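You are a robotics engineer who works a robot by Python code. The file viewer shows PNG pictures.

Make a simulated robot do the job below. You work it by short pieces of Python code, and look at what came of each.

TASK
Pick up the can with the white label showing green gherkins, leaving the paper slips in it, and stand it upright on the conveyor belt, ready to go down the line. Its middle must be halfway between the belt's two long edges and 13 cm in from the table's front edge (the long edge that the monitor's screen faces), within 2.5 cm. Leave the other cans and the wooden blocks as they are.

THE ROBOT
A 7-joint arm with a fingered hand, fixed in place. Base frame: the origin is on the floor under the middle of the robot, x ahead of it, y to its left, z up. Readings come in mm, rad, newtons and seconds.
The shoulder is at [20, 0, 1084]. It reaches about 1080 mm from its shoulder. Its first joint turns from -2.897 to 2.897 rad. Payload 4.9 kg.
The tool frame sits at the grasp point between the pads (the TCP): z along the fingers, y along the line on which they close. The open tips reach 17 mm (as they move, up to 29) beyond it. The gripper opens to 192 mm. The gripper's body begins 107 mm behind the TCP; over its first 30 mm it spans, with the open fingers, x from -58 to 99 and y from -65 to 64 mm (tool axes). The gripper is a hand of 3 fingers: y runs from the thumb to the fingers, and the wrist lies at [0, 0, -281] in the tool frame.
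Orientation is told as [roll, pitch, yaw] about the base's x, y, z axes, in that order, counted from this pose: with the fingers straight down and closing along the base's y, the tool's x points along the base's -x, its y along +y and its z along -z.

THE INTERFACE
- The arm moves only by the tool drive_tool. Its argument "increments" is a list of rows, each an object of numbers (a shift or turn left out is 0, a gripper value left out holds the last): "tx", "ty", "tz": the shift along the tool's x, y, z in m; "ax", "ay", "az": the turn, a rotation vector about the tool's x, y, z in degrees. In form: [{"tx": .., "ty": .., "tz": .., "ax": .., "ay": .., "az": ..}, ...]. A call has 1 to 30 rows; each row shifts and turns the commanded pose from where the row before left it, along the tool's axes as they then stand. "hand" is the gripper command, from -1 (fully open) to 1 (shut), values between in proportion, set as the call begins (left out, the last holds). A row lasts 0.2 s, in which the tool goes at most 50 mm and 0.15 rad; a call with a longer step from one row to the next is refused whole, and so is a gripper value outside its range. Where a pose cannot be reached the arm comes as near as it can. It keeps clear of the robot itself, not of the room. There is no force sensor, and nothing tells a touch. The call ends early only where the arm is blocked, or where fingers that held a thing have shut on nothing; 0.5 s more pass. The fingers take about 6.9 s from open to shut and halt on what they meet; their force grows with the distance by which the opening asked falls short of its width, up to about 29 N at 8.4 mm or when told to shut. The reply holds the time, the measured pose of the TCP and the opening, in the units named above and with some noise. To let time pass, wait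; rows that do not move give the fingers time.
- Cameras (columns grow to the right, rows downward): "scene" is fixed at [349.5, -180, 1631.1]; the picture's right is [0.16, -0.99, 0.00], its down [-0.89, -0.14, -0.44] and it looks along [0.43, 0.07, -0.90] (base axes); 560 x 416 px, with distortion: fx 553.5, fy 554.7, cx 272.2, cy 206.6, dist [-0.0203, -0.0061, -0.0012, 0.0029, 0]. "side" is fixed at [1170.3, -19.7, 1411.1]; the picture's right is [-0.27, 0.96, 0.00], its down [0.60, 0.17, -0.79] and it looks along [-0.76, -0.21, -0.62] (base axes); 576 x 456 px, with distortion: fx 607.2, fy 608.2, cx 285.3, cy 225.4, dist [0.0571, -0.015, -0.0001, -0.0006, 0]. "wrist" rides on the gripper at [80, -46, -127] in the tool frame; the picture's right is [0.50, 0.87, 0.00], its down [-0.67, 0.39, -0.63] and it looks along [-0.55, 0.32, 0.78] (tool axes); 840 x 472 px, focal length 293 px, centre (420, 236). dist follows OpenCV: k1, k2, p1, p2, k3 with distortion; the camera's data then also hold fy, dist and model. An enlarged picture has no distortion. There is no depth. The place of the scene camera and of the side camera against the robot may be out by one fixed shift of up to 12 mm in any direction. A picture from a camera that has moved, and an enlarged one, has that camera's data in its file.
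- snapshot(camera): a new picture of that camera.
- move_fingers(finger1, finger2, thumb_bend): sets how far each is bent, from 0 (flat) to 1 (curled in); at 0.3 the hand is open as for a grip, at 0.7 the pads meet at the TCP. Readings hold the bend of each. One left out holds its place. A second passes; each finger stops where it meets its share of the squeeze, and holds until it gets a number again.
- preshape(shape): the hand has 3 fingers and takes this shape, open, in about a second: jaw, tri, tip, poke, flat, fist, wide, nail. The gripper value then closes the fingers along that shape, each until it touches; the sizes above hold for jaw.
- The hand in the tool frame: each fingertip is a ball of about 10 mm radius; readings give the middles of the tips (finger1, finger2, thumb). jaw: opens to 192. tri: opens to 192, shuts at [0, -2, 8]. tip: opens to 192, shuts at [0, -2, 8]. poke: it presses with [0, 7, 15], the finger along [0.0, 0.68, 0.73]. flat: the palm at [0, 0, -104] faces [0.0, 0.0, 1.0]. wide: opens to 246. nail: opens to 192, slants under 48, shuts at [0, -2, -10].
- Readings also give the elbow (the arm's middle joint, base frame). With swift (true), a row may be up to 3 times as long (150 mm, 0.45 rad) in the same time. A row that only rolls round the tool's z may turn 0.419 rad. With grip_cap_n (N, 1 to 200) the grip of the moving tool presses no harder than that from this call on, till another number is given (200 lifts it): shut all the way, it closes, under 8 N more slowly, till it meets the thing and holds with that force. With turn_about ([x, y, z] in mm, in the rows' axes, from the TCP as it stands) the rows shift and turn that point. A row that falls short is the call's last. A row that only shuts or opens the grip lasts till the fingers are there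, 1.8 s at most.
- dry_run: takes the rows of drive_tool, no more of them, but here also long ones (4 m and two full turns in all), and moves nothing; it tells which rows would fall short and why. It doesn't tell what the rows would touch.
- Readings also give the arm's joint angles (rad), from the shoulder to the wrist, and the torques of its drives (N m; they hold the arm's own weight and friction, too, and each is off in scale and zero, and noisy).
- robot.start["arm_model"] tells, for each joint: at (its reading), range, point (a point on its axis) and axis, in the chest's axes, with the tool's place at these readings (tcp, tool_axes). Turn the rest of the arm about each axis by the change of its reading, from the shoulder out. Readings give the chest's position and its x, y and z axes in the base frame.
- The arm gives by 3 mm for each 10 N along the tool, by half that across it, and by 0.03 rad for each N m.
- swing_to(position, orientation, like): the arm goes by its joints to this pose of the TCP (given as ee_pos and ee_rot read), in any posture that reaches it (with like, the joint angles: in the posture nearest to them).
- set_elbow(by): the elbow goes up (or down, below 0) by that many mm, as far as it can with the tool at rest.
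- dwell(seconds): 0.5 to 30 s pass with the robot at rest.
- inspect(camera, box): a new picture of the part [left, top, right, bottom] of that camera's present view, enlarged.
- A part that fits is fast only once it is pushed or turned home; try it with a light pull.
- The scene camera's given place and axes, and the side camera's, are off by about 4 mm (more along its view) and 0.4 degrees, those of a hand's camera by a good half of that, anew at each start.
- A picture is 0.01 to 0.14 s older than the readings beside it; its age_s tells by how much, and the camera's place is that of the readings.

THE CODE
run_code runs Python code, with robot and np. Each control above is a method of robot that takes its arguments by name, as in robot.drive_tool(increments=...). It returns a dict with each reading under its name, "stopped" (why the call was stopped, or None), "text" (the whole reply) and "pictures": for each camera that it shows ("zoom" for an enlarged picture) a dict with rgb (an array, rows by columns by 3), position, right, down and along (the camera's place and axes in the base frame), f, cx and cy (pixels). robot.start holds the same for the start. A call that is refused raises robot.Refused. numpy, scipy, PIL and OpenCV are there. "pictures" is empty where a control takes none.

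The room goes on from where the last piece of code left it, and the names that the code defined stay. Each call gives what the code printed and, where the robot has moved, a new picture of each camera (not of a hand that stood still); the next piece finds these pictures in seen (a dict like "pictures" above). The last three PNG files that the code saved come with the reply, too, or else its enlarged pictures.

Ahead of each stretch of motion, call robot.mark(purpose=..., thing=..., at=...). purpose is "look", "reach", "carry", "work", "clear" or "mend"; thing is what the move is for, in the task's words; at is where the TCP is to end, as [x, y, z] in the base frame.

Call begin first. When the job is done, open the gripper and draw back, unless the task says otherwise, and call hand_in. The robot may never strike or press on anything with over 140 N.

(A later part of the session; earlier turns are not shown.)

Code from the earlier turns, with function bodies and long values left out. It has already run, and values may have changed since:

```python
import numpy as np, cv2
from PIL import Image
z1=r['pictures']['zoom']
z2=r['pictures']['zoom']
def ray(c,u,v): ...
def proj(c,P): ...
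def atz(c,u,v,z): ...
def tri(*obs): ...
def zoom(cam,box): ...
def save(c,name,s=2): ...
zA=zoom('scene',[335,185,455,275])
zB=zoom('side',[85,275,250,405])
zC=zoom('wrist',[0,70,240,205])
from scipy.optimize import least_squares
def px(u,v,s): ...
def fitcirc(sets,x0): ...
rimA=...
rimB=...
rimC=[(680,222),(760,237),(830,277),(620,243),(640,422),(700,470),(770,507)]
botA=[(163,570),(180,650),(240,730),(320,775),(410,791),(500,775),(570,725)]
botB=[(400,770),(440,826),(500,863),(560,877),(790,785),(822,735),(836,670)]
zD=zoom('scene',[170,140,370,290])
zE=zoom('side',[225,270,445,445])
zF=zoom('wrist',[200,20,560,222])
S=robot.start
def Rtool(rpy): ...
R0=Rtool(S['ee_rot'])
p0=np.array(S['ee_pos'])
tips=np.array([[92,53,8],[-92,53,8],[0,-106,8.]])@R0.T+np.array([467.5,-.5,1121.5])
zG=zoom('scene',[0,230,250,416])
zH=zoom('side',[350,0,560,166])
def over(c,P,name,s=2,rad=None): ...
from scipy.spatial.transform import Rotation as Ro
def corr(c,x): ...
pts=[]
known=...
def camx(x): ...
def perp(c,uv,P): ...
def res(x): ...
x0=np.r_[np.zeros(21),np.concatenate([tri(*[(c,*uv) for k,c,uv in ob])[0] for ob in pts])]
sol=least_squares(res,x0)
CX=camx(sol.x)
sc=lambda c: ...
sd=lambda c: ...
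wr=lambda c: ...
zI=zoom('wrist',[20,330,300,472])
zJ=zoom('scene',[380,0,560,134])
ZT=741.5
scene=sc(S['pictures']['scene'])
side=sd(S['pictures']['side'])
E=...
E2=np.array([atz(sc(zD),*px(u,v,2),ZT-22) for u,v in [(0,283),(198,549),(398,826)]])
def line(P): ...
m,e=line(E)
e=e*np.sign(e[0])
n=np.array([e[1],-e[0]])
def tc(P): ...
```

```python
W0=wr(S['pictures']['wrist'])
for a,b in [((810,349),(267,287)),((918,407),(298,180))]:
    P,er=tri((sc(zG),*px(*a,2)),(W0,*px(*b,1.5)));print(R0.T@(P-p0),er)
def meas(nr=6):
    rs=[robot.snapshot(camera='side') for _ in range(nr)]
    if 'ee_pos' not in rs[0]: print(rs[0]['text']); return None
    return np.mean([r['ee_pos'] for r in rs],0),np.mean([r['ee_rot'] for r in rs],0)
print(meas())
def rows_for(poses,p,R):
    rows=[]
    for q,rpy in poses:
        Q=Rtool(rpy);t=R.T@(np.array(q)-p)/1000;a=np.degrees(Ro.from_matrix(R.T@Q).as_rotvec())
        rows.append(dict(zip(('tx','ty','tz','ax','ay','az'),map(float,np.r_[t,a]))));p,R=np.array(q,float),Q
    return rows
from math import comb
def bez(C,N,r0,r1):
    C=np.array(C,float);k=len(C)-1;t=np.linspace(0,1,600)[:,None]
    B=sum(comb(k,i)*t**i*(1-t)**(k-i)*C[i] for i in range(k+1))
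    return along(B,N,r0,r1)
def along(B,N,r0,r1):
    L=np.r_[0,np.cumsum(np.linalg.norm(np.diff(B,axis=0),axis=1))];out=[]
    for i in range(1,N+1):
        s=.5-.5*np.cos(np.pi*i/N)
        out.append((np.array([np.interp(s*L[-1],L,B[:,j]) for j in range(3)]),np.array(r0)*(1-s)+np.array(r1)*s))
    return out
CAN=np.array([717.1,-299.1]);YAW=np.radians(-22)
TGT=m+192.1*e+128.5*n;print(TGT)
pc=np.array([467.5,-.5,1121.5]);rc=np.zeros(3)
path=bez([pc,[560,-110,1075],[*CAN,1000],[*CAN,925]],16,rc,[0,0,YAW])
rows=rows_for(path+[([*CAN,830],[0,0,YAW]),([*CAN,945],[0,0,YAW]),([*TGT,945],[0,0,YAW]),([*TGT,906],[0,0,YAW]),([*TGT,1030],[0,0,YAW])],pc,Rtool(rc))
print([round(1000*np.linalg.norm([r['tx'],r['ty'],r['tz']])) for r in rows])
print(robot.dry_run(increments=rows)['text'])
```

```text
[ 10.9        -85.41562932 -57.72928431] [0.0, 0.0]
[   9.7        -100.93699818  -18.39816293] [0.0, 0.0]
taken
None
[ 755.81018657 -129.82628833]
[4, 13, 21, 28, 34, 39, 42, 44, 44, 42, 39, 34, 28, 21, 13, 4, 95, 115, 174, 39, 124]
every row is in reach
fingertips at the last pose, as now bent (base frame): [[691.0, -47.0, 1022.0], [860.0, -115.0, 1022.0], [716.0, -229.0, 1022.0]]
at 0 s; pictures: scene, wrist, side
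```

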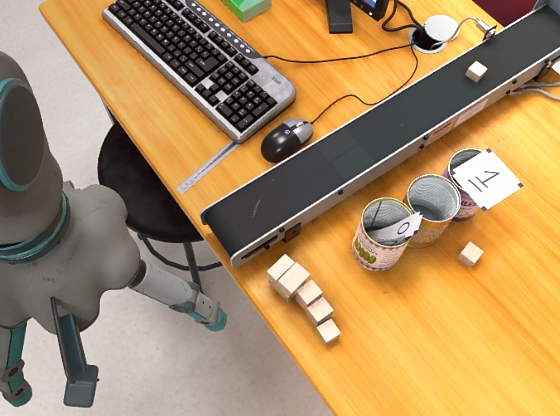

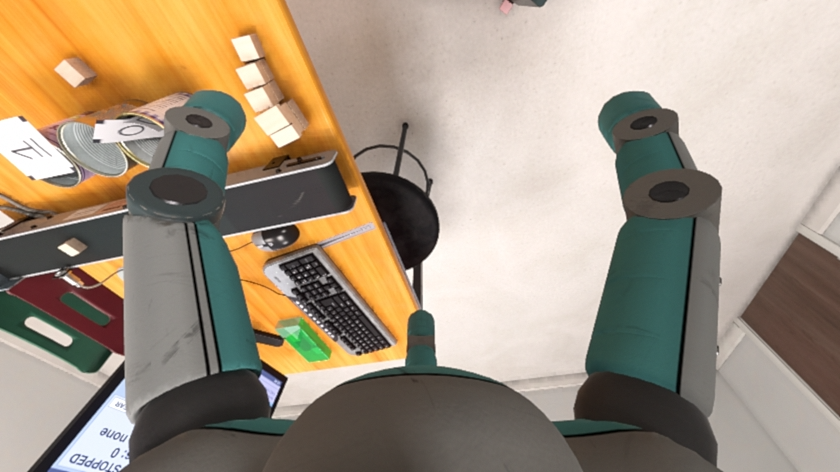

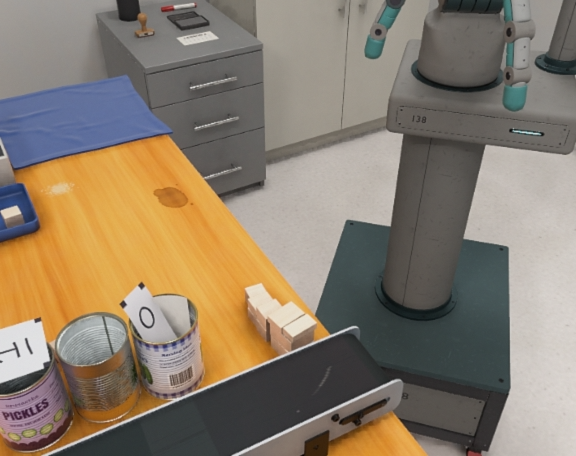

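```python
def go(path,**kw):
    global pc,rc
    r=robot.drive_tool(increments=rows_for(path,pc,Rtool(rc)),**kw)
    pc,rc=np.array(path[-1][0],float),np.array(path[-1][1],float)
    print(r['text']);print('cmd',pc,rc);return r
robot.mark(purpose='reach',thing='can with the white label showing green gherkins',at=[717,-299,828])
r=go(path,hand=-0.29)
```

```text
time_s: 3.7
ee_pos: [717.6, -298.5, 925.1]
ee_rot: [-0.001, 0.003, -0.383]
finger_gap: 124.4
shape: jaw
bend: [0.44, 0.44, 0.44]
fingertips: [[62.1, 35.8, 7.8], [-61.6, 36.3, 7.6], [-0.1, -72.1, 8.0]]
joint angles: [0.316, 1.044, 0.019, 0.651, 0.0, 1.428, -1.504]
joint torques: [0.47, -34.24, -28.61, -15.28, -1.03, 0.14, -0.15]
elbow: [336.0, -104.5, 1227.1]
joints allow a turn about the tool's z of: [4.363, -1.396]
chest position: [1.0, 0.3, 1083.6]
chest axes: [[1.0, 0.0002, -0.0001], [-0.0002, 1.0, 0.0], [0.0001, 0.0, 1.0]]
cmd [ 717.1 -299.1  925. ] [ 0.          0.         -0.38397244]
at 4 s; pictures: scene, wrist, side
```

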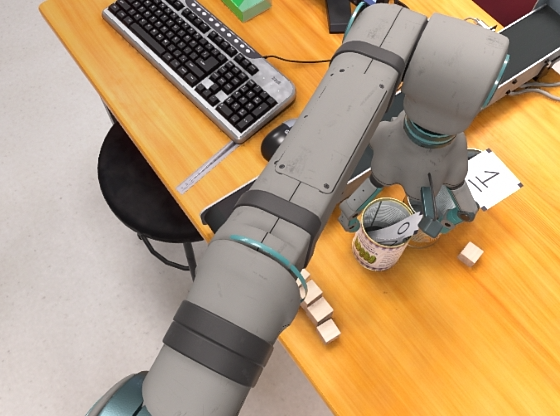

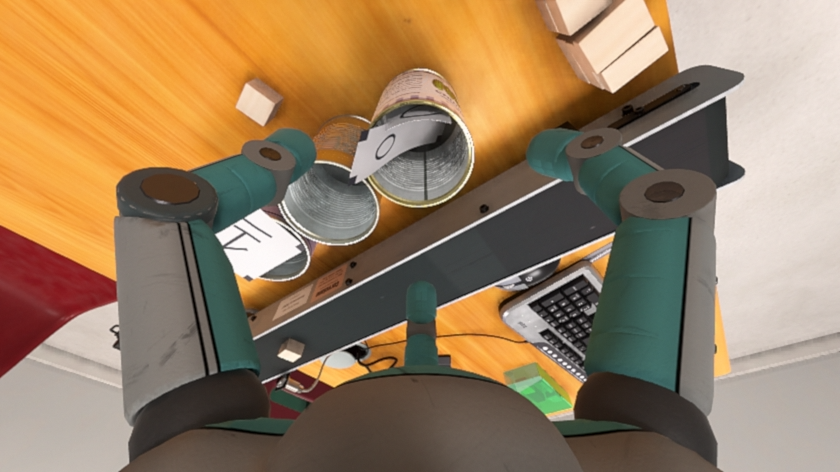

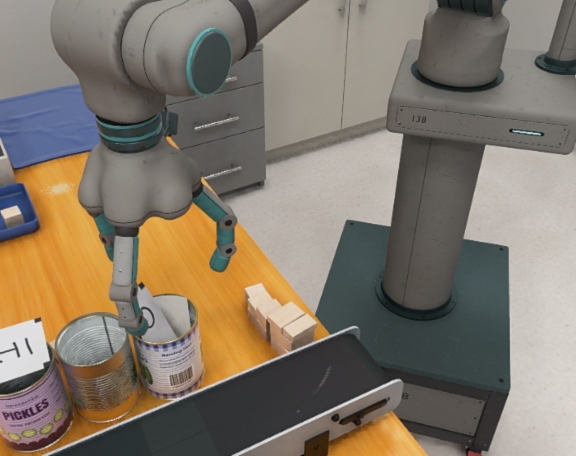

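```python
def circ(c,z,r,N=48): a=np.linspace(0,2*np.pi,N,endpoint=False);return np.c_[c[0]+r*np.cos(a),c[1]+r*np.sin(a),np.full(N,z)]
def T2B(ee,nn,z): return np.r_[m+ee*e+nn*n,z]
ns=np.linspace(20,300,15)
near=np.array([T2B(145.9-(k-130)*.025,k,821) for k in ns]);far=np.array([T2B(238.3-(k-130)*.027,k,821) for k in ns])
W1=seen['wrist'];print({a:b for a,b in W1.items() if a!='rgb'})
zK=zoom('wrist',[250,55,600,252])
over(zK,np.r_[circ(CAN,850.4,41.9),circ(CAN,742.7,41.9),circ([769.3,-366.2],851,41.9),near,far],'a.png',1.5)
zL=zoom('side',[50,180,300,378]);
tips=np.array(r['fingertips'])@Rtool(rc).T+pc
over(sd(zL),tips,'b.png',2,10)
zM=zoom('scene',[325,160,495,286]);over(sc(zM),tips,'c.png',2,10)
```

```text
{'position': array([ 626.4, -313.3, 1051.5]), 'right': array([-1.400e-01,  9.902e-01,  7.000e-04]), 'down': array([0.7689, 0.1082, 0.6302]), 'along': array([ 0.6239,  0.0888, -0.7764]), 'f': 293.4, 'cx': 420.0, 'cy': 236.0, 'age_s': 0.025}
at 4 s; pictures: a.png, b.png, c.png
```

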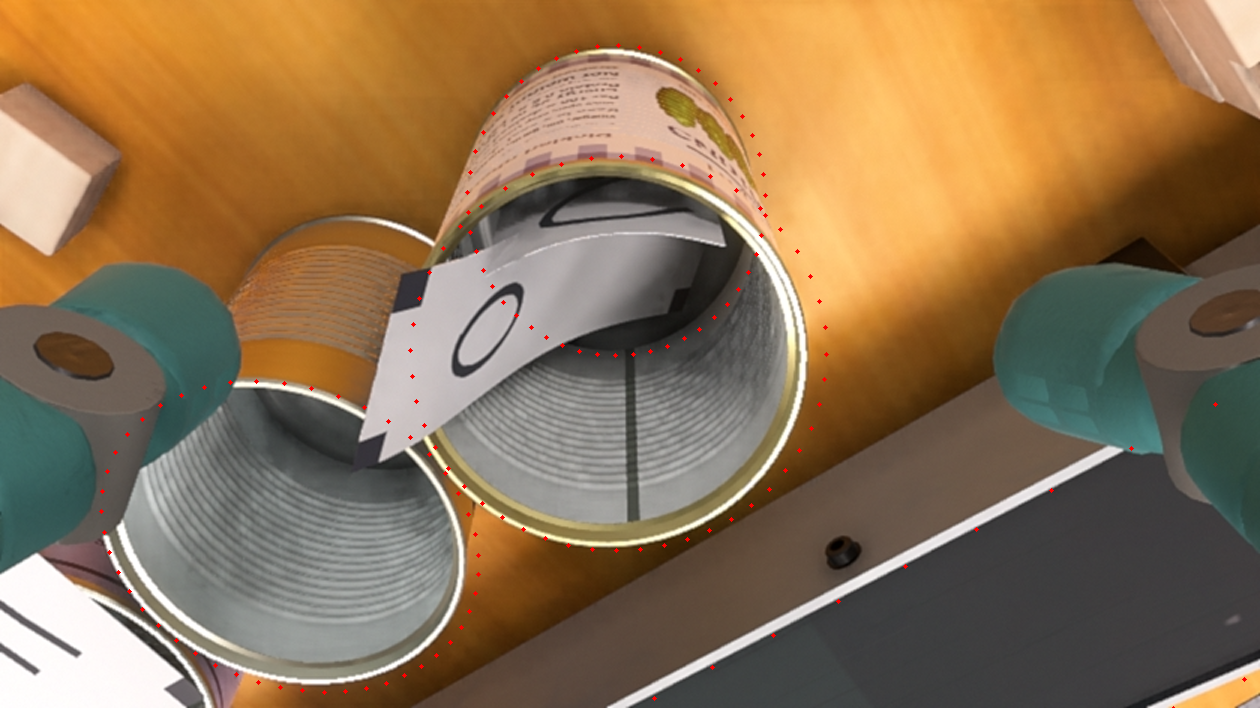

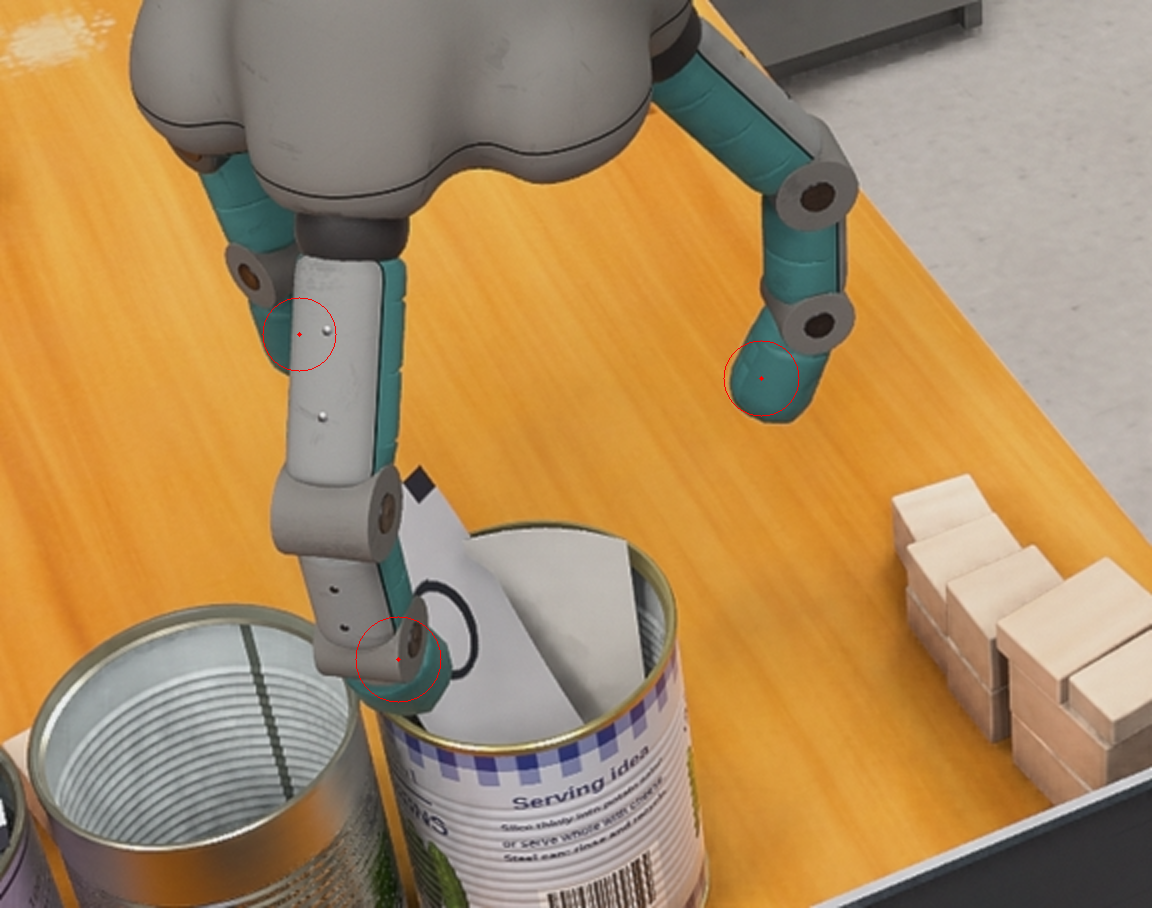

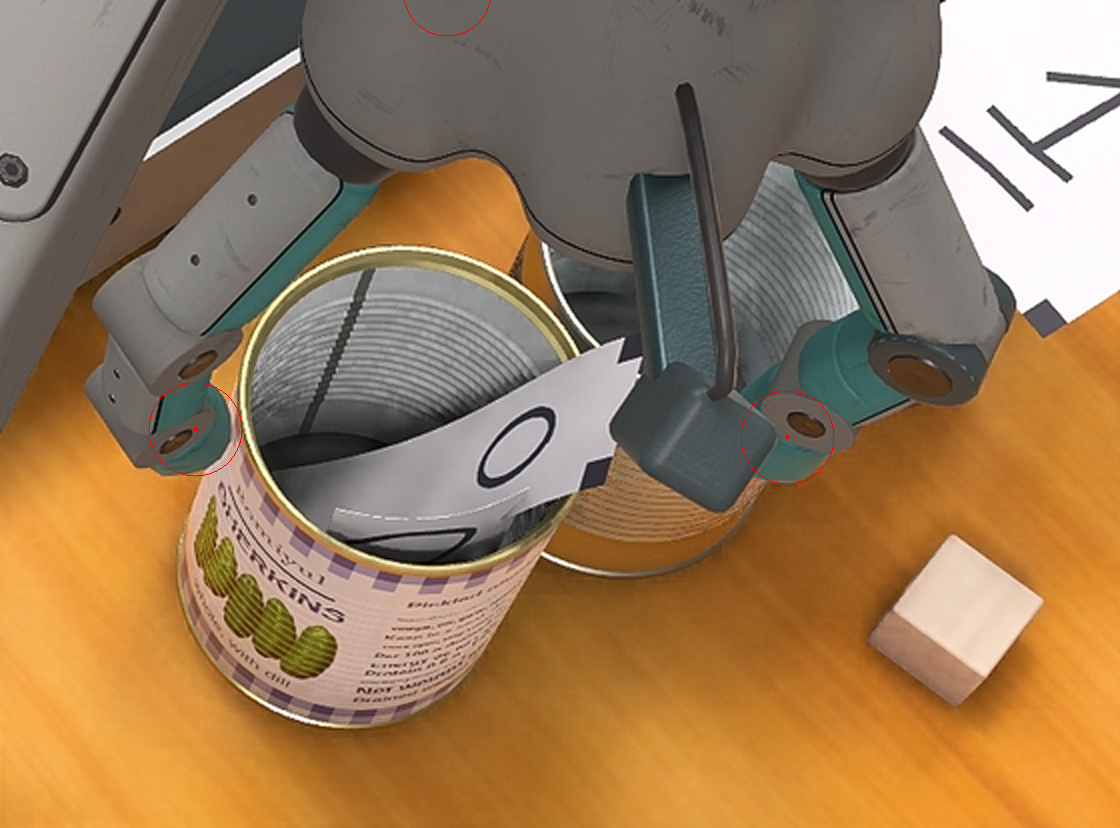

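```python
zN=zoom('wrist',[490,0,790,169]);save(zN,'a.png',1.5)
zO=zoom('wrist',[380,165,640,311]);save(zO,'b.png',1.5)
save(zK,'c.png',1.5)
for c in (W1,zK,zN,zO): print(c['position'],c['along'],c['right'])
```

```text
[ 626.4 -313.3 1051.5] [ 0.6239  0.0888 -0.7764] [-1.400e-01  9.902e-01  7.000e-04]
[ 626.4 -313.3 1051.5] [ 0.6239  0.0888 -0.7764] [-1.400e-01  9.902e-01  7.000e-04]
[ 626.4 -313.3 1051.5] [ 0.6239  0.0888 -0.7764] [-1.400e-01  9.902e-01  7.000e-04]
[ 626.4 -313.3 1051.5] [ 0.6239  0.0888 -0.7764] [-1.400e-01  9.902e-01  7.000e-04]
at 4 s; pictures: a.png, b.png, c.png
```

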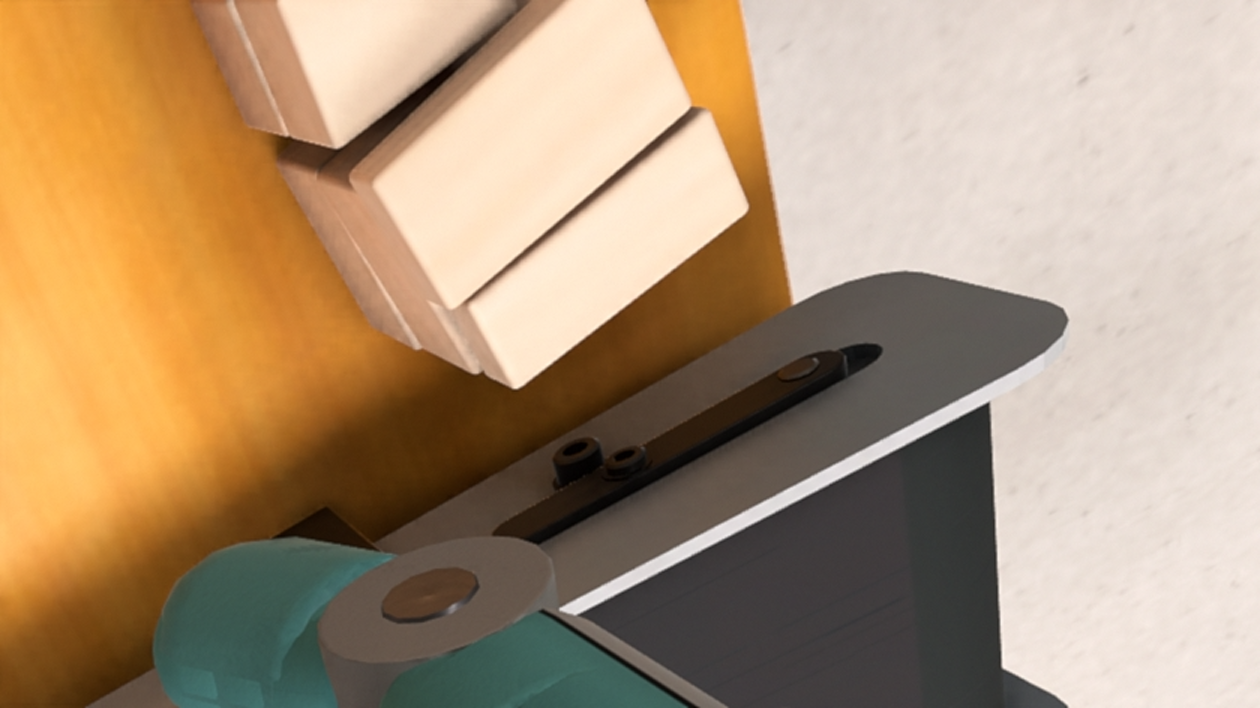

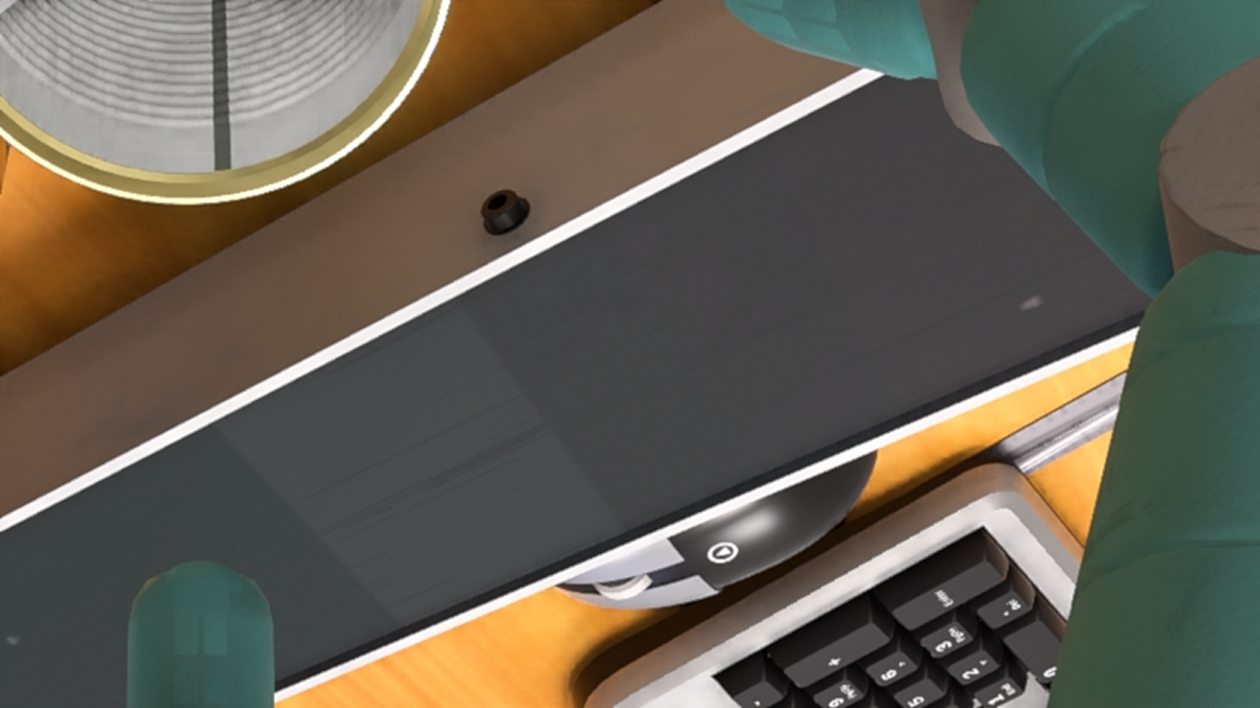

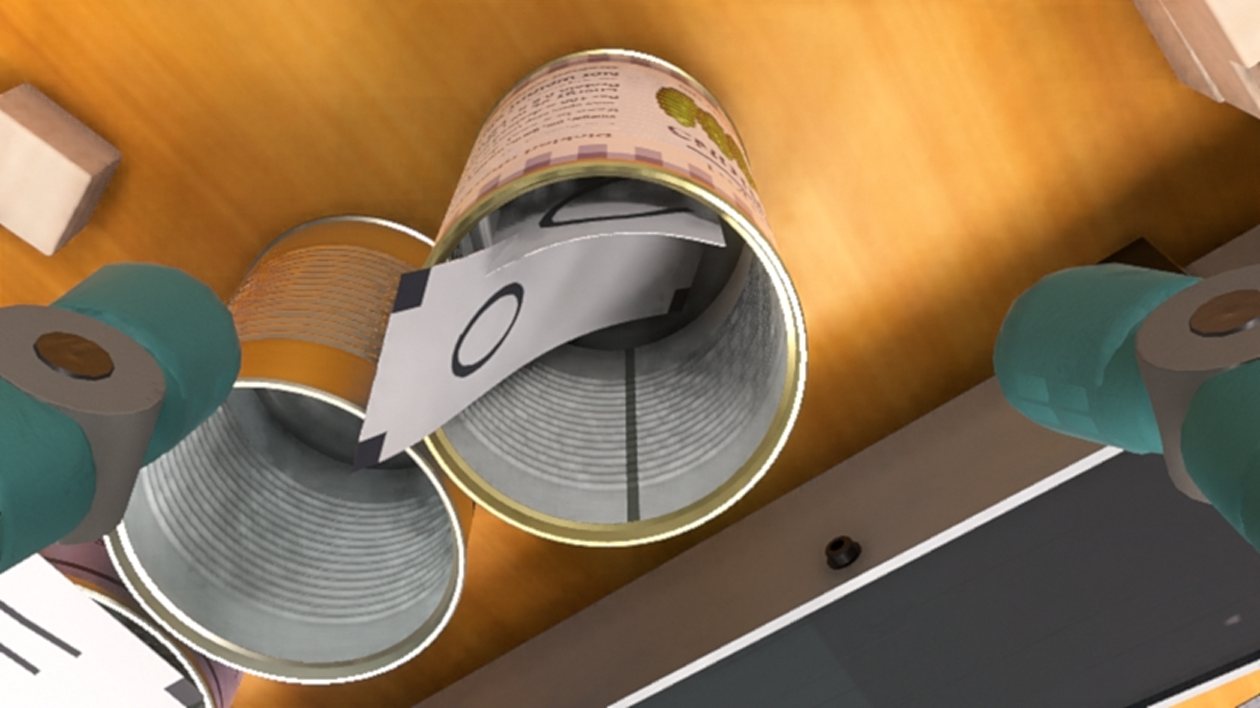

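```python
import copy
P2=[list(o) for o in pts]
for i,(c,uv) in {0:(zK,(353,471)),1:(zK,(401,275)),2:(zK,(725,246)),3:(zO,(1030,302)),6:(zN,(516,388)),7:(zN,(467,302)),8:(zN,(708,108)),9:(zN,(749,208)),10:(zN,(371,181))}.items():
    P2[i].append((3,c,px(*uv,1.5)))
P2.append([(0,zA,px(68,78,2)),(3,zO,px(500,202,1.5))])
Ra=Rtool([0,0,0]);Rb=Rtool(rc);pa=np.array([467.5,-.5,1121.5]);pb=pc.copy()
# discs: (pose, finger dir in base deg, side sign(+ = dir+90), joint idx, cam idx, cam, uv)
D=[(1,128,1,1,0,zM,px(176,440,2)),(1,128,1,1,3,zN,px(430,594,1.5)),(1,-112,-1,1,0,zM,px(806,423,2)),(1,-112,-1,1,3,zK,px(73,355,1.5)),
(1,128,1,0,0,zM,px(198,365,2)),(1,128,1,0,3,W1,(665,191)),(1,-112,-1,0,0,zM,px(918,378,2)),(1,-112,-1,0,3,W1,(170,188)),
(1,128,-1,1,1,zL,px(820,326,2)),(1,128,-1,0,1,zL,px(817,197,2)),(1,8,1,0,1,zL,px(388,512,2)),(1,8,1,1,1,zL,px(416,640,2)),(1,-112,1,1,1,zL,px(248,275,2)),
(0,-90,-1,0,0,zG,px(810,349,2)),(0,-90,-1,1,0,zG,px(918,407,2)),(0,-90,-1,0,2,S['pictures']['wrist'],px(267,287,1.5)),(0,-90,-1,1,2,S['pictures']['wrist'],px(298,180,1.5)),
(0,150,1,0,0,zG,px(65,629,2)),(0,150,1,1,0,zG,px(92,718,2)),(0,150,1,0,2,S['pictures']['wrist'],px(1003,287,1.5)),(0,150,1,1,2,S['pictures']['wrist'],px(965,183,1.5)),
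(0,-90,1,1,1,zH,px(157,174,2)),(0,30,-1,0,1,zH,px(869,178,2)),(0,30,-1,1,1,zH,px(866,414,2))]
def cams(x):
    w=x[12:18]
    return [np.r_[x[0:3]+x[18:21],x[3:6]],np.r_[x[6:9]+x[18:21],x[9:12]],np.r_[Ra@w[:3],Ra@w[3:]]+x[21:27],np.r_[Rb@w[:3],Rb@w[3:]]+x[27:33]]
def res2(x):
    cx=cams(x);r=[]
    for i,ob in enumerate(P2):
        P=x[49+3*i:52+3*i]
        for k,c,uv in ob: r+=list(perp(corr(c,cx[k]),uv,P)/0.4)
    for po,a,s,j,k,c,uv in D:
        a=np.radians(a);rr,zz=x[33+4*po+2*j:35+4*po+2*j];w=x[41+j]
        P=(pa,pb)[po]+x[43+3*po:46+3*po]+np.array([rr*np.cos(a)-s*w*np.sin(a),rr*np.sin(a)+s*w*np.cos(a),zz])
        r+=list(perp(corr(c,cx[k]),uv,P)/0.6)
    for k,c,uv,P in known: r+=list(perp(corr(c,cx[k]),uv,P)/2)
    r+=list(x[0:3]/3)+list(x[3:6]/.25)+list(x[6:9]/3)+list(x[9:12]/.25)+list(x[12:15]/1.7)+list(x[15:18]/.17)+list(x[18:21]/6)
    for o in (21,27): r+=list(x[o:o+3]/.5)+list(x[o+3:o+6]/.1)
    r+=list(x[43:49]/.5)
    return np.array(r)
x0=np.r_[np.zeros(33),85,58,101,18,90,60,85,18,11,10,np.zeros(6),np.concatenate([tri(*[(c,*uv) for k,c,uv in ob])[0] for ob in P2])]
sol2=least_squares(res2,x0);CX=cams(sol2.x);WX=sol2.x[12:18]
np.set_printoptions(suppress=True,linewidth=150)
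print(np.round(CX,2),sol2.cost,len(sol2.fun));print(sol2.x[33:49].round(1));print(sol2.x[49:].reshape(-1,3).round(1))
w1=lambda c:corr(c,CX[3])
rimK=[(610,160),(700,180),(770,245),(807,350),(785,450),(710,522),(610,548),(510,522),(440,462),(440,250),(520,177)]
print(fitcirc([(sc(zA),2,rimA),(sd(zB),2,rimB),(wr(zC),1.5,rimC),(w1(zK),1.5,rimK)],[700,-300,850,40]))
print(fitcirc([(sc(zA),2,botA),(sd(zB),2,botB),(w1(zK),1.5,[(560,58),(610,47),(660,55),(700,83)])],[700,-300,750,40]))
E=np.array([atz(sd(zE),*px(u,v,2),740) for u,v in [(277,0),(400,152),(550,337),(874,733),(1014,906)]]+[atz(w1(zN),*px(u,v,1.5),740) for u,v in [(741,0),(793,300)]]);print(tc(E).tolist())
for z in (818,820,822):
  print(z)
  print('far scene',tc(np.array([atz(sc(zD),*px(u,v,2),z) for u,v in [(215,372),(500,202),(830,4)]])).tolist())
  print('far side',tc(np.array([atz(sd(zE),*px(u,v,2),z) for u,v in [(880,581),(500,756),(175,905)]])).tolist())
  print('far wr',tc(np.array([atz(w1(zO),*px(u,v,1.5),z) for u,v in [(1130,336),(700,519),(280,696)]])).tolist())
  print('near scene',tc(np.array([atz(sc(zD),*px(u,v,2),z) for u,v in [(385,622),(700,421),(1115,159)]])).tolist())
  print('near side',tc(np.array([atz(sd(zE),*px(u,v,2),z) for u,v in [(650,305),(300,449),(5,572)]])).tolist())
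  print('near wr',tc(np.array([atz(w1(zN),*px(985,396,1.5),z)]+[atz(w1(zO),*px(u,v,1.5),z) for u,v in [(870,75),(440,296),(5,523)]])).tolist())
```

```text
[[ 1.13  0.96 -8.35  0.01  0.3  -0.56]
 [ 2.7   0.41 -6.09  0.08 -0.33 -0.08]
 [-1.88 -0.93  2.67 -0.23 -0.05 -0.13]
 [-2.68 -0.25  2.44 -0.22  0.07 -0.09]] 127.31603940266737 255
[ 85.9  56.9 100.9  16.7  86.4  56.6  81.   13.4  10.8   8.8  -0.1  -0.3   0.    0.3   0.4  -0. ]
[[ 730.8 -349.7  874. ]
 [ 690.3 -340.4  876.9]
 [ 684.  -284.6  856.3]
 [ 778.8 -114.9  815.7]
 [ 709.6  -94.   815.8]
 [ 752.1 -103.   815.8]
 [ 660.7 -152.4  797. ]
 [ 648.3 -169.2  797.3]
 [ 614.4 -144.5  796.1]
 [ 627.4 -127.8  797.1]
 [ 632.9 -195.5  796.8]
 [ 775.2 -229.6  807.7]]
(array([ 716.4, -302.5,  848.6,   42. ]), array([-0.4, -0.9, -1.3, -0.8, -0.5, -0.1,  0. ,  0.5,  0.4,  0.2, -0. , -0.8, -0.6, -0.2,  0.2,  0.4,  0.5, -0.1, -0. ,  0.6,  1.5,  1.3, -0.1,
       -0.7, -0.3, -0.1, -0.1,  0.5, -0.2, -1. ,  2.7,  1.3,  0.2,  0.1,  0.4, -0.6, -0.7,  0.2,  0.1,  0.1, -0.6, -0.6, -1. ,  0.2]))
(array([ 716.5, -302.8,  739.9,   42.2]), array([-0.3,  0.1,  0. , -0.5, -0.5,  0. ,  0.1, -0.1, -0.3,  0.1,  0.4, -0. , -0.1, -0.1, -0.2,  0.4,  0.9, -0. ]))
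[[-68.0, 3.3], [6.5, 3.4], [87.4, 3.3], [232.2, 2.6], [285.5, 2.7], [92.1, 2.8], [158.0, 2.8]]
818
far scene [[240.9, 18.8], [237.4, 118.8], [233.5, 241.9]]
far side [[240.1, 17.5], [237.0, 115.6], [234.4, 192.1]]
far wr [[237.9, 120.5], [235.2, 216.7], [231.1, 334.8]]
near scene [[147.5, 14.4], [144.5, 123.4], [139.4, 277.1]]
near side [[146.8, 16.5], [143.9, 112.6], [142.0, 187.4]]
near wr [[148.4, 18.5], [144.6, 142.2], [141.2, 232.0], [137.7, 349.5]]
820
far scene [[239.9, 18.5], [236.5, 118.2], [232.6, 241.0]]
far side [[241.3, 18.6], [238.1, 116.4], [235.5, 192.6]]
far wr [[235.6, 120.8], [232.9, 216.3], [228.9, 333.3]]
near scene [[146.9, 14.1], [143.8, 122.8], [138.8, 276.1]]
near side [[148.2, 17.7], [145.3, 113.4], [143.4, 187.9]]
near wr [[146.9, 19.7], [143.1, 142.4], [139.8, 231.4], [136.3, 347.9]]
822
far scene [[239.0, 18.1], [235.6, 117.6], [231.7, 240.1]]
far side [[242.4, 19.7], [239.2, 117.2], [236.6, 193.1]]
far wr [[233.4, 121.2], [230.6, 215.8], [226.7, 331.9]]
near scene [[146.2, 13.8], [143.1, 122.2], [138.1, 275.1]]
near side [[149.7, 18.8], [146.8, 114.2], [144.9, 188.5]]
near wr [[145.4, 21.0], [141.6, 142.6], [138.3, 230.9], [134.9, 346.3]]
at 4 s; pictures: none, as the robot has not moved
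```

```python
CAN=np.array([716.3,-302.7]);ZG=818.
robot.mark(purpose='reach',thing='can with the white label showing green gherkins',at=[716.3,-302.7,ZG])
r=go(bez([pc,[*CAN,895],[*CAN,860],[*CAN,ZG]],7,rc,rc))
assert r['stopped'] is None
r=go([(pc,rc)]*2,hand=1,grip_cap_n=12)
```

```text
time_s: 5.4
ee_pos: [715.5, -303.3, 818.3]
ee_rot: [-0.001, 0.003, -0.383]
finger_gap: 124.4
shape: jaw
bend: [0.44, 0.44, 0.44]
fingertips: [[62.1, 35.8, 7.8], [-61.6, 36.3, 7.6], [-0.1, -72.1, 8.0]]
joint angles: [0.321, 1.098, 0.099, 0.696, 0.0, 1.25, -1.51]
joint torques: [0.85, -35.3, -28.67, -14.45, -0.97, 0.01, -0.16]
elbow: [346.5, -108.6, 1196.7]
joints allow a turn about the tool's z of: [4.363, -1.396]
chest position: [1.0, 0.3, 1083.6]
chest axes: [[1.0, 0.0002, -0.0001], [-0.0002, 1.0, 0.0], [0.0001, 0.0, 1.0]]
cmd [ 716.3 -302.7  818. ] [ 0.          0.         -0.38397244]
time_s: 7.8
ee_pos: [715.6, -303.3, 817.8]
ee_rot: [-0.001, 0.003, -0.383]
finger_gap: 75.7
shape: jaw
bend: [0.54, 0.54, 0.54]
fingertips: [[41.6, 25.6, 7.7], [-42.6, 24.1, 8.3], [-0.3, -46.8, 8.7]]
joint angles: [0.321, 1.098, 0.099, 0.696, 0.0, 1.25, -1.51]
joint torques: [0.59, -35.23, -28.91, -14.72, -0.96, 0.08, -0.17]
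elbow: [346.5, -108.6, 1196.7]
joints allow a turn about the tool's z of: [4.363, -1.396]
chest position: [1.0, 0.3, 1083.6]
chest axes: [[1.0, 0.0002, -0.0001], [-0.0002, 1.0, 0.0], [0.0001, 0.0, 1.0]]
cmd [ 716.3 -302.7  818. ] [ 0.          0.         -0.38397244]
at 8 s; pictures: scene, wrist, side
```

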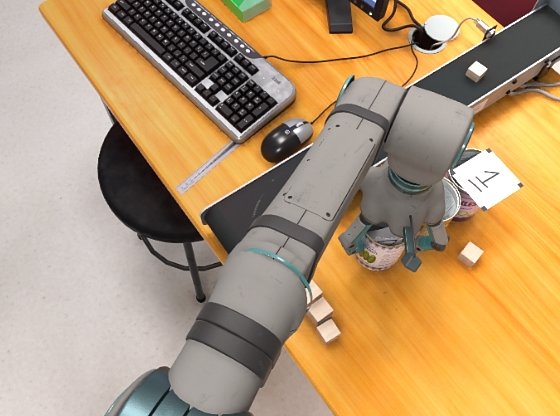

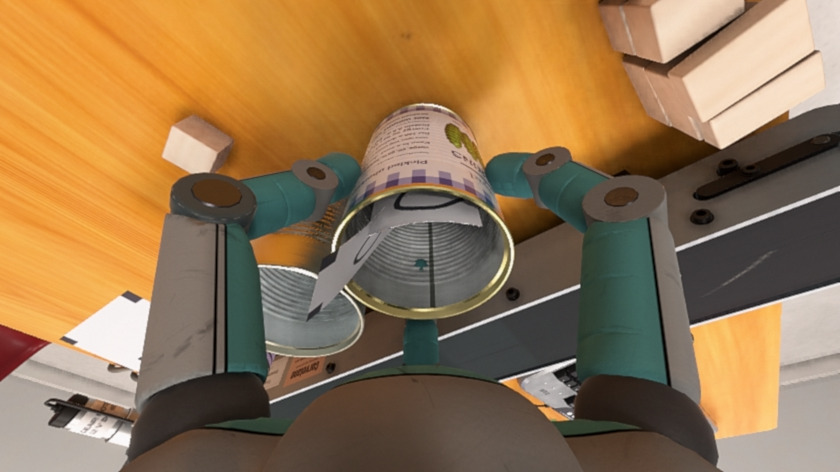

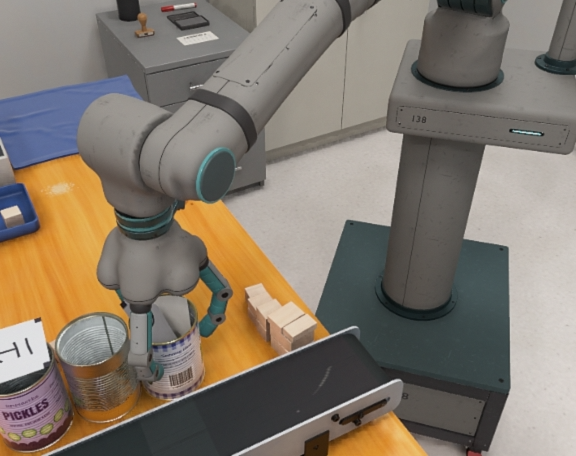

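```python
def wc(c,rpy=None):
    R=Rtool(rc if rpy is None else rpy);return corr(c,np.r_[R@WX[:3],R@WX[3:]])
rg=r
zP=zoom('wrist',[205,90,635,332]);over(wc(zP),np.r_[circ(CAN,848.6,42),circ(CAN,739.9,42)],'a.png',1.5)
zQ=zoom('side',[85,275,250,405]);over(sd(zQ),np.r_[circ(CAN,848.6,42),circ(CAN,739.9,42)],'b.png')
zR=zoom('scene',[335,185,455,275]);over(sc(zR),np.r_[circ(CAN,739.9,42)],'c.png')
```

```text
at 8 s; pictures: a.png, b.png, c.png
```

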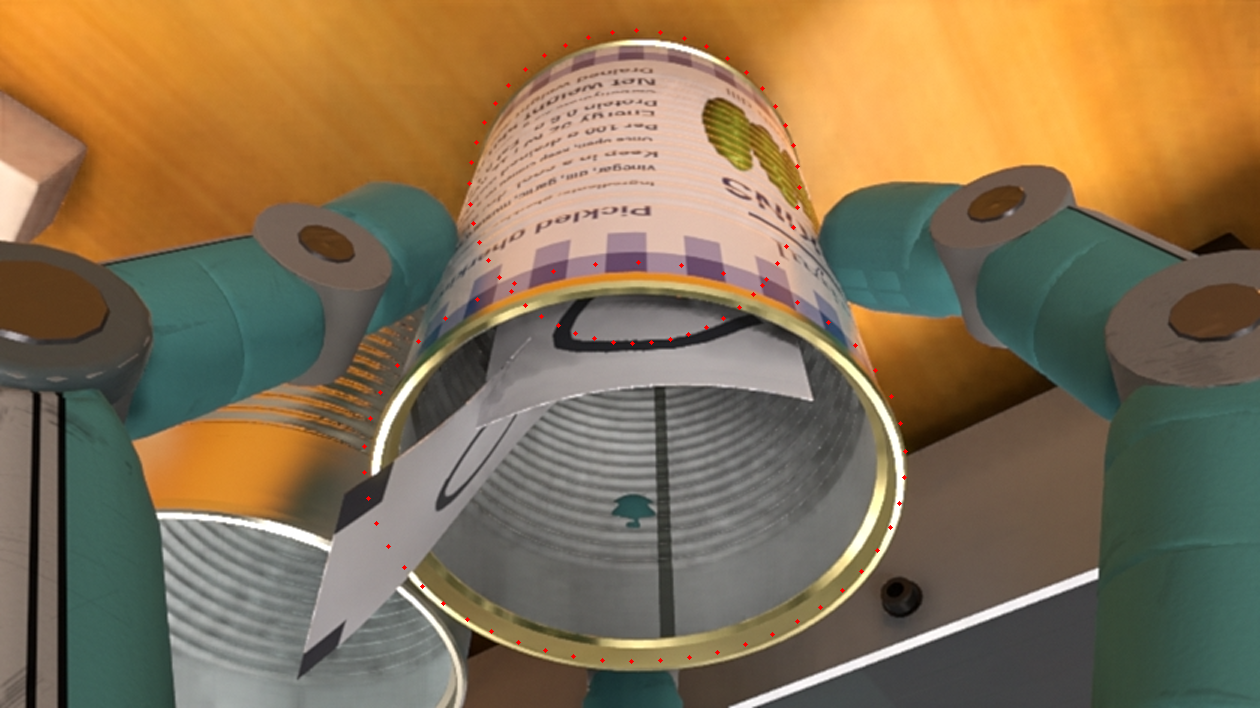

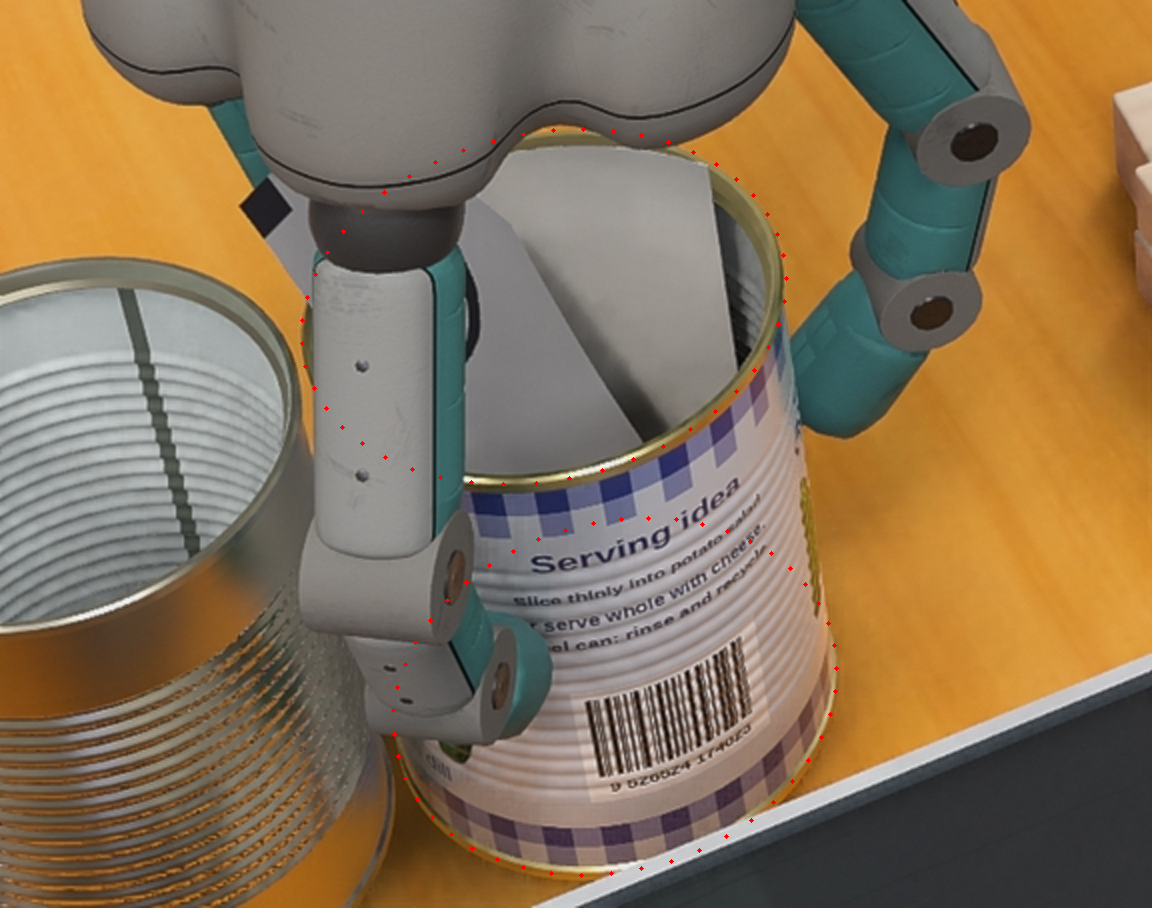

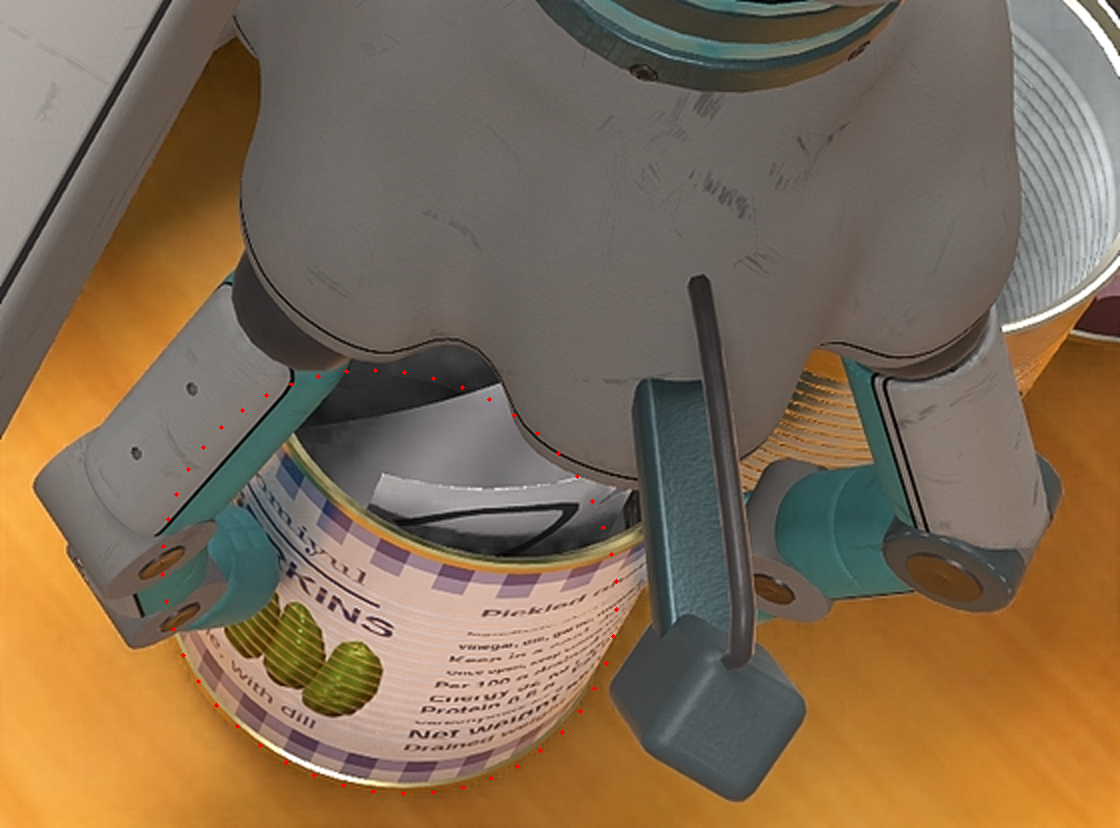

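```python
TGT=m+190.5*e+131.5*n;OFF=np.array([.9,.6]);TP=TGT-OFF;print(TGT,TP)
path=bez([pc,[704,-288,935],[706,-288,975],[*TP,965],[*TP,909]],16,rc,rc)
for q,_ in path:
    t=tc(q)[0];print(q.round(),'gap to rail',round(142-t[0]-42),'foot z',round(q[2]-79))
    assert 142-t[0]-42>20 or q[2]-79>828
robot.mark(purpose='carry',thing='can with the white label showing green gherkins',at=[float(TP[0]),float(TP[1]),895.])
r=go(path)
```

```text
[ 756.79326645 -133.08106236] [ 755.89326645 -133.68106236]
[ 716. -302.  821.] gap to rail 58 foot z 742
[ 715. -301.  829.] gap to rail 58 foot z 750
[ 714. -300.  842.] gap to rail 57 foot z 763
[ 712. -297.  860.] gap to rail 57 foot z 781
[ 711. -293.  881.] gap to rail 55 foot z 802
[ 711. -286.  905.] gap to rail 50 foot z 826
[ 713. -273.  928.] gap to rail 39 foot z 849
[ 719. -251.  944.] gap to rail 20 foot z 865
[ 726. -225.  952.] gap to rail -4 foot z 873
[ 735. -200.  952.] gap to rail -28 foot z 873
[ 742. -177.  948.] gap to rail -49 foot z 869
[ 748. -157.  940.] gap to rail -67 foot z 861
[ 753. -143.  930.] gap to rail -80 foot z 851
[ 755. -136.  920.] gap to rail -87 foot z 841
[ 756. -134.  912.] gap to rail -89 foot z 833
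[ 756. -134.  909.] gap to rail -89 foot z 830
time_s: 11.3
ee_pos: [755.3, -133.0, 907.4]
ee_rot: [-0.003, 0.003, -0.383]
finger_gap: 76.4
shape: jaw
bend: [0.54, 0.54, 0.54]
fingertips: [[41.8, 24.4, 8.3], [-42.3, 23.6, 7.1], [-0.3, -46.8, 8.7]]
joint angles: [0.089, 0.965, 0.082, 0.744, 0.0, 1.354, -1.278]
joint torques: [0.95, -33.68, -29.51, -15.58, -0.95, 0.07, -0.15]
elbow: [346.9, -29.1, 1242.8]
joints allow a turn about the tool's z of: [4.189, -1.745]
chest position: [1.0, 0.3, 1083.6]
chest axes: [[1.0, 0.0002, -0.0001], [-0.0002, 1.0, 0.0], [0.0001, 0.0, 1.0]]
cmd [ 755.89326645 -133.68106236  909.        ] [ 0.          0.         -0.38397244]
at 11 s; pictures: scene, wrist, side
```

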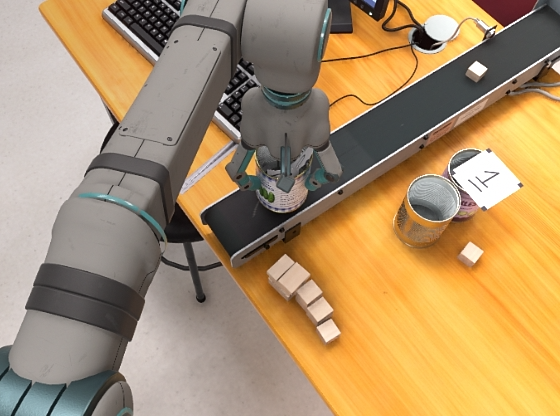

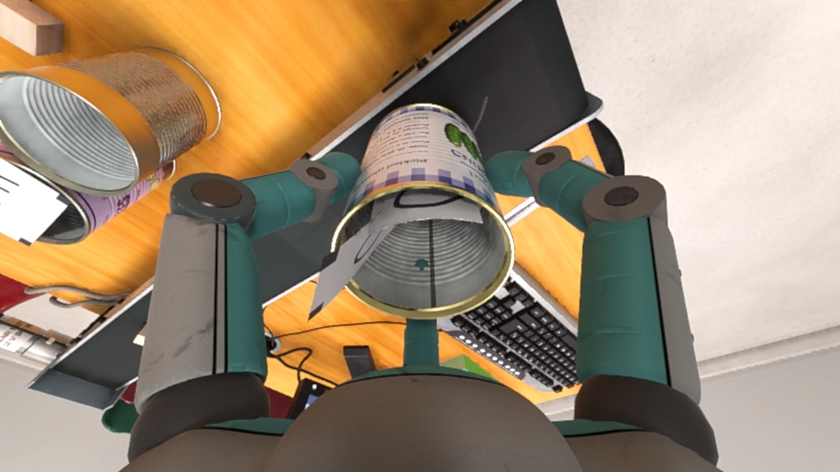

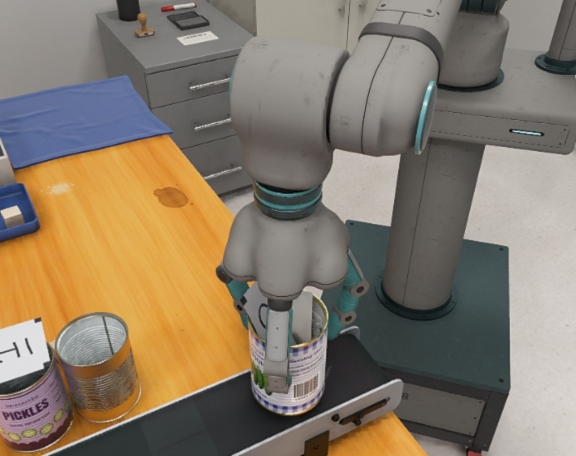

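```python
rh=r
zS=zoom('scene',[235,160,335,235]);save(zS,'a.png')
zT=zoom('side',[230,345,350,440]);save(zT,'b.png')
near=np.array([T2B(144.0-(k-131.5)*.03,k,818.7) for k in ns]);far=np.array([T2B(236.9-(k-131.5)*.032,k,818.7) for k in ns])
zU=zoom('wrist',[205,90,635,332]);over(wc(zU),np.r_[near,far],'c.png',1.5)
```

```text
at 11 s; pictures: a.png, b.png, c.png
```

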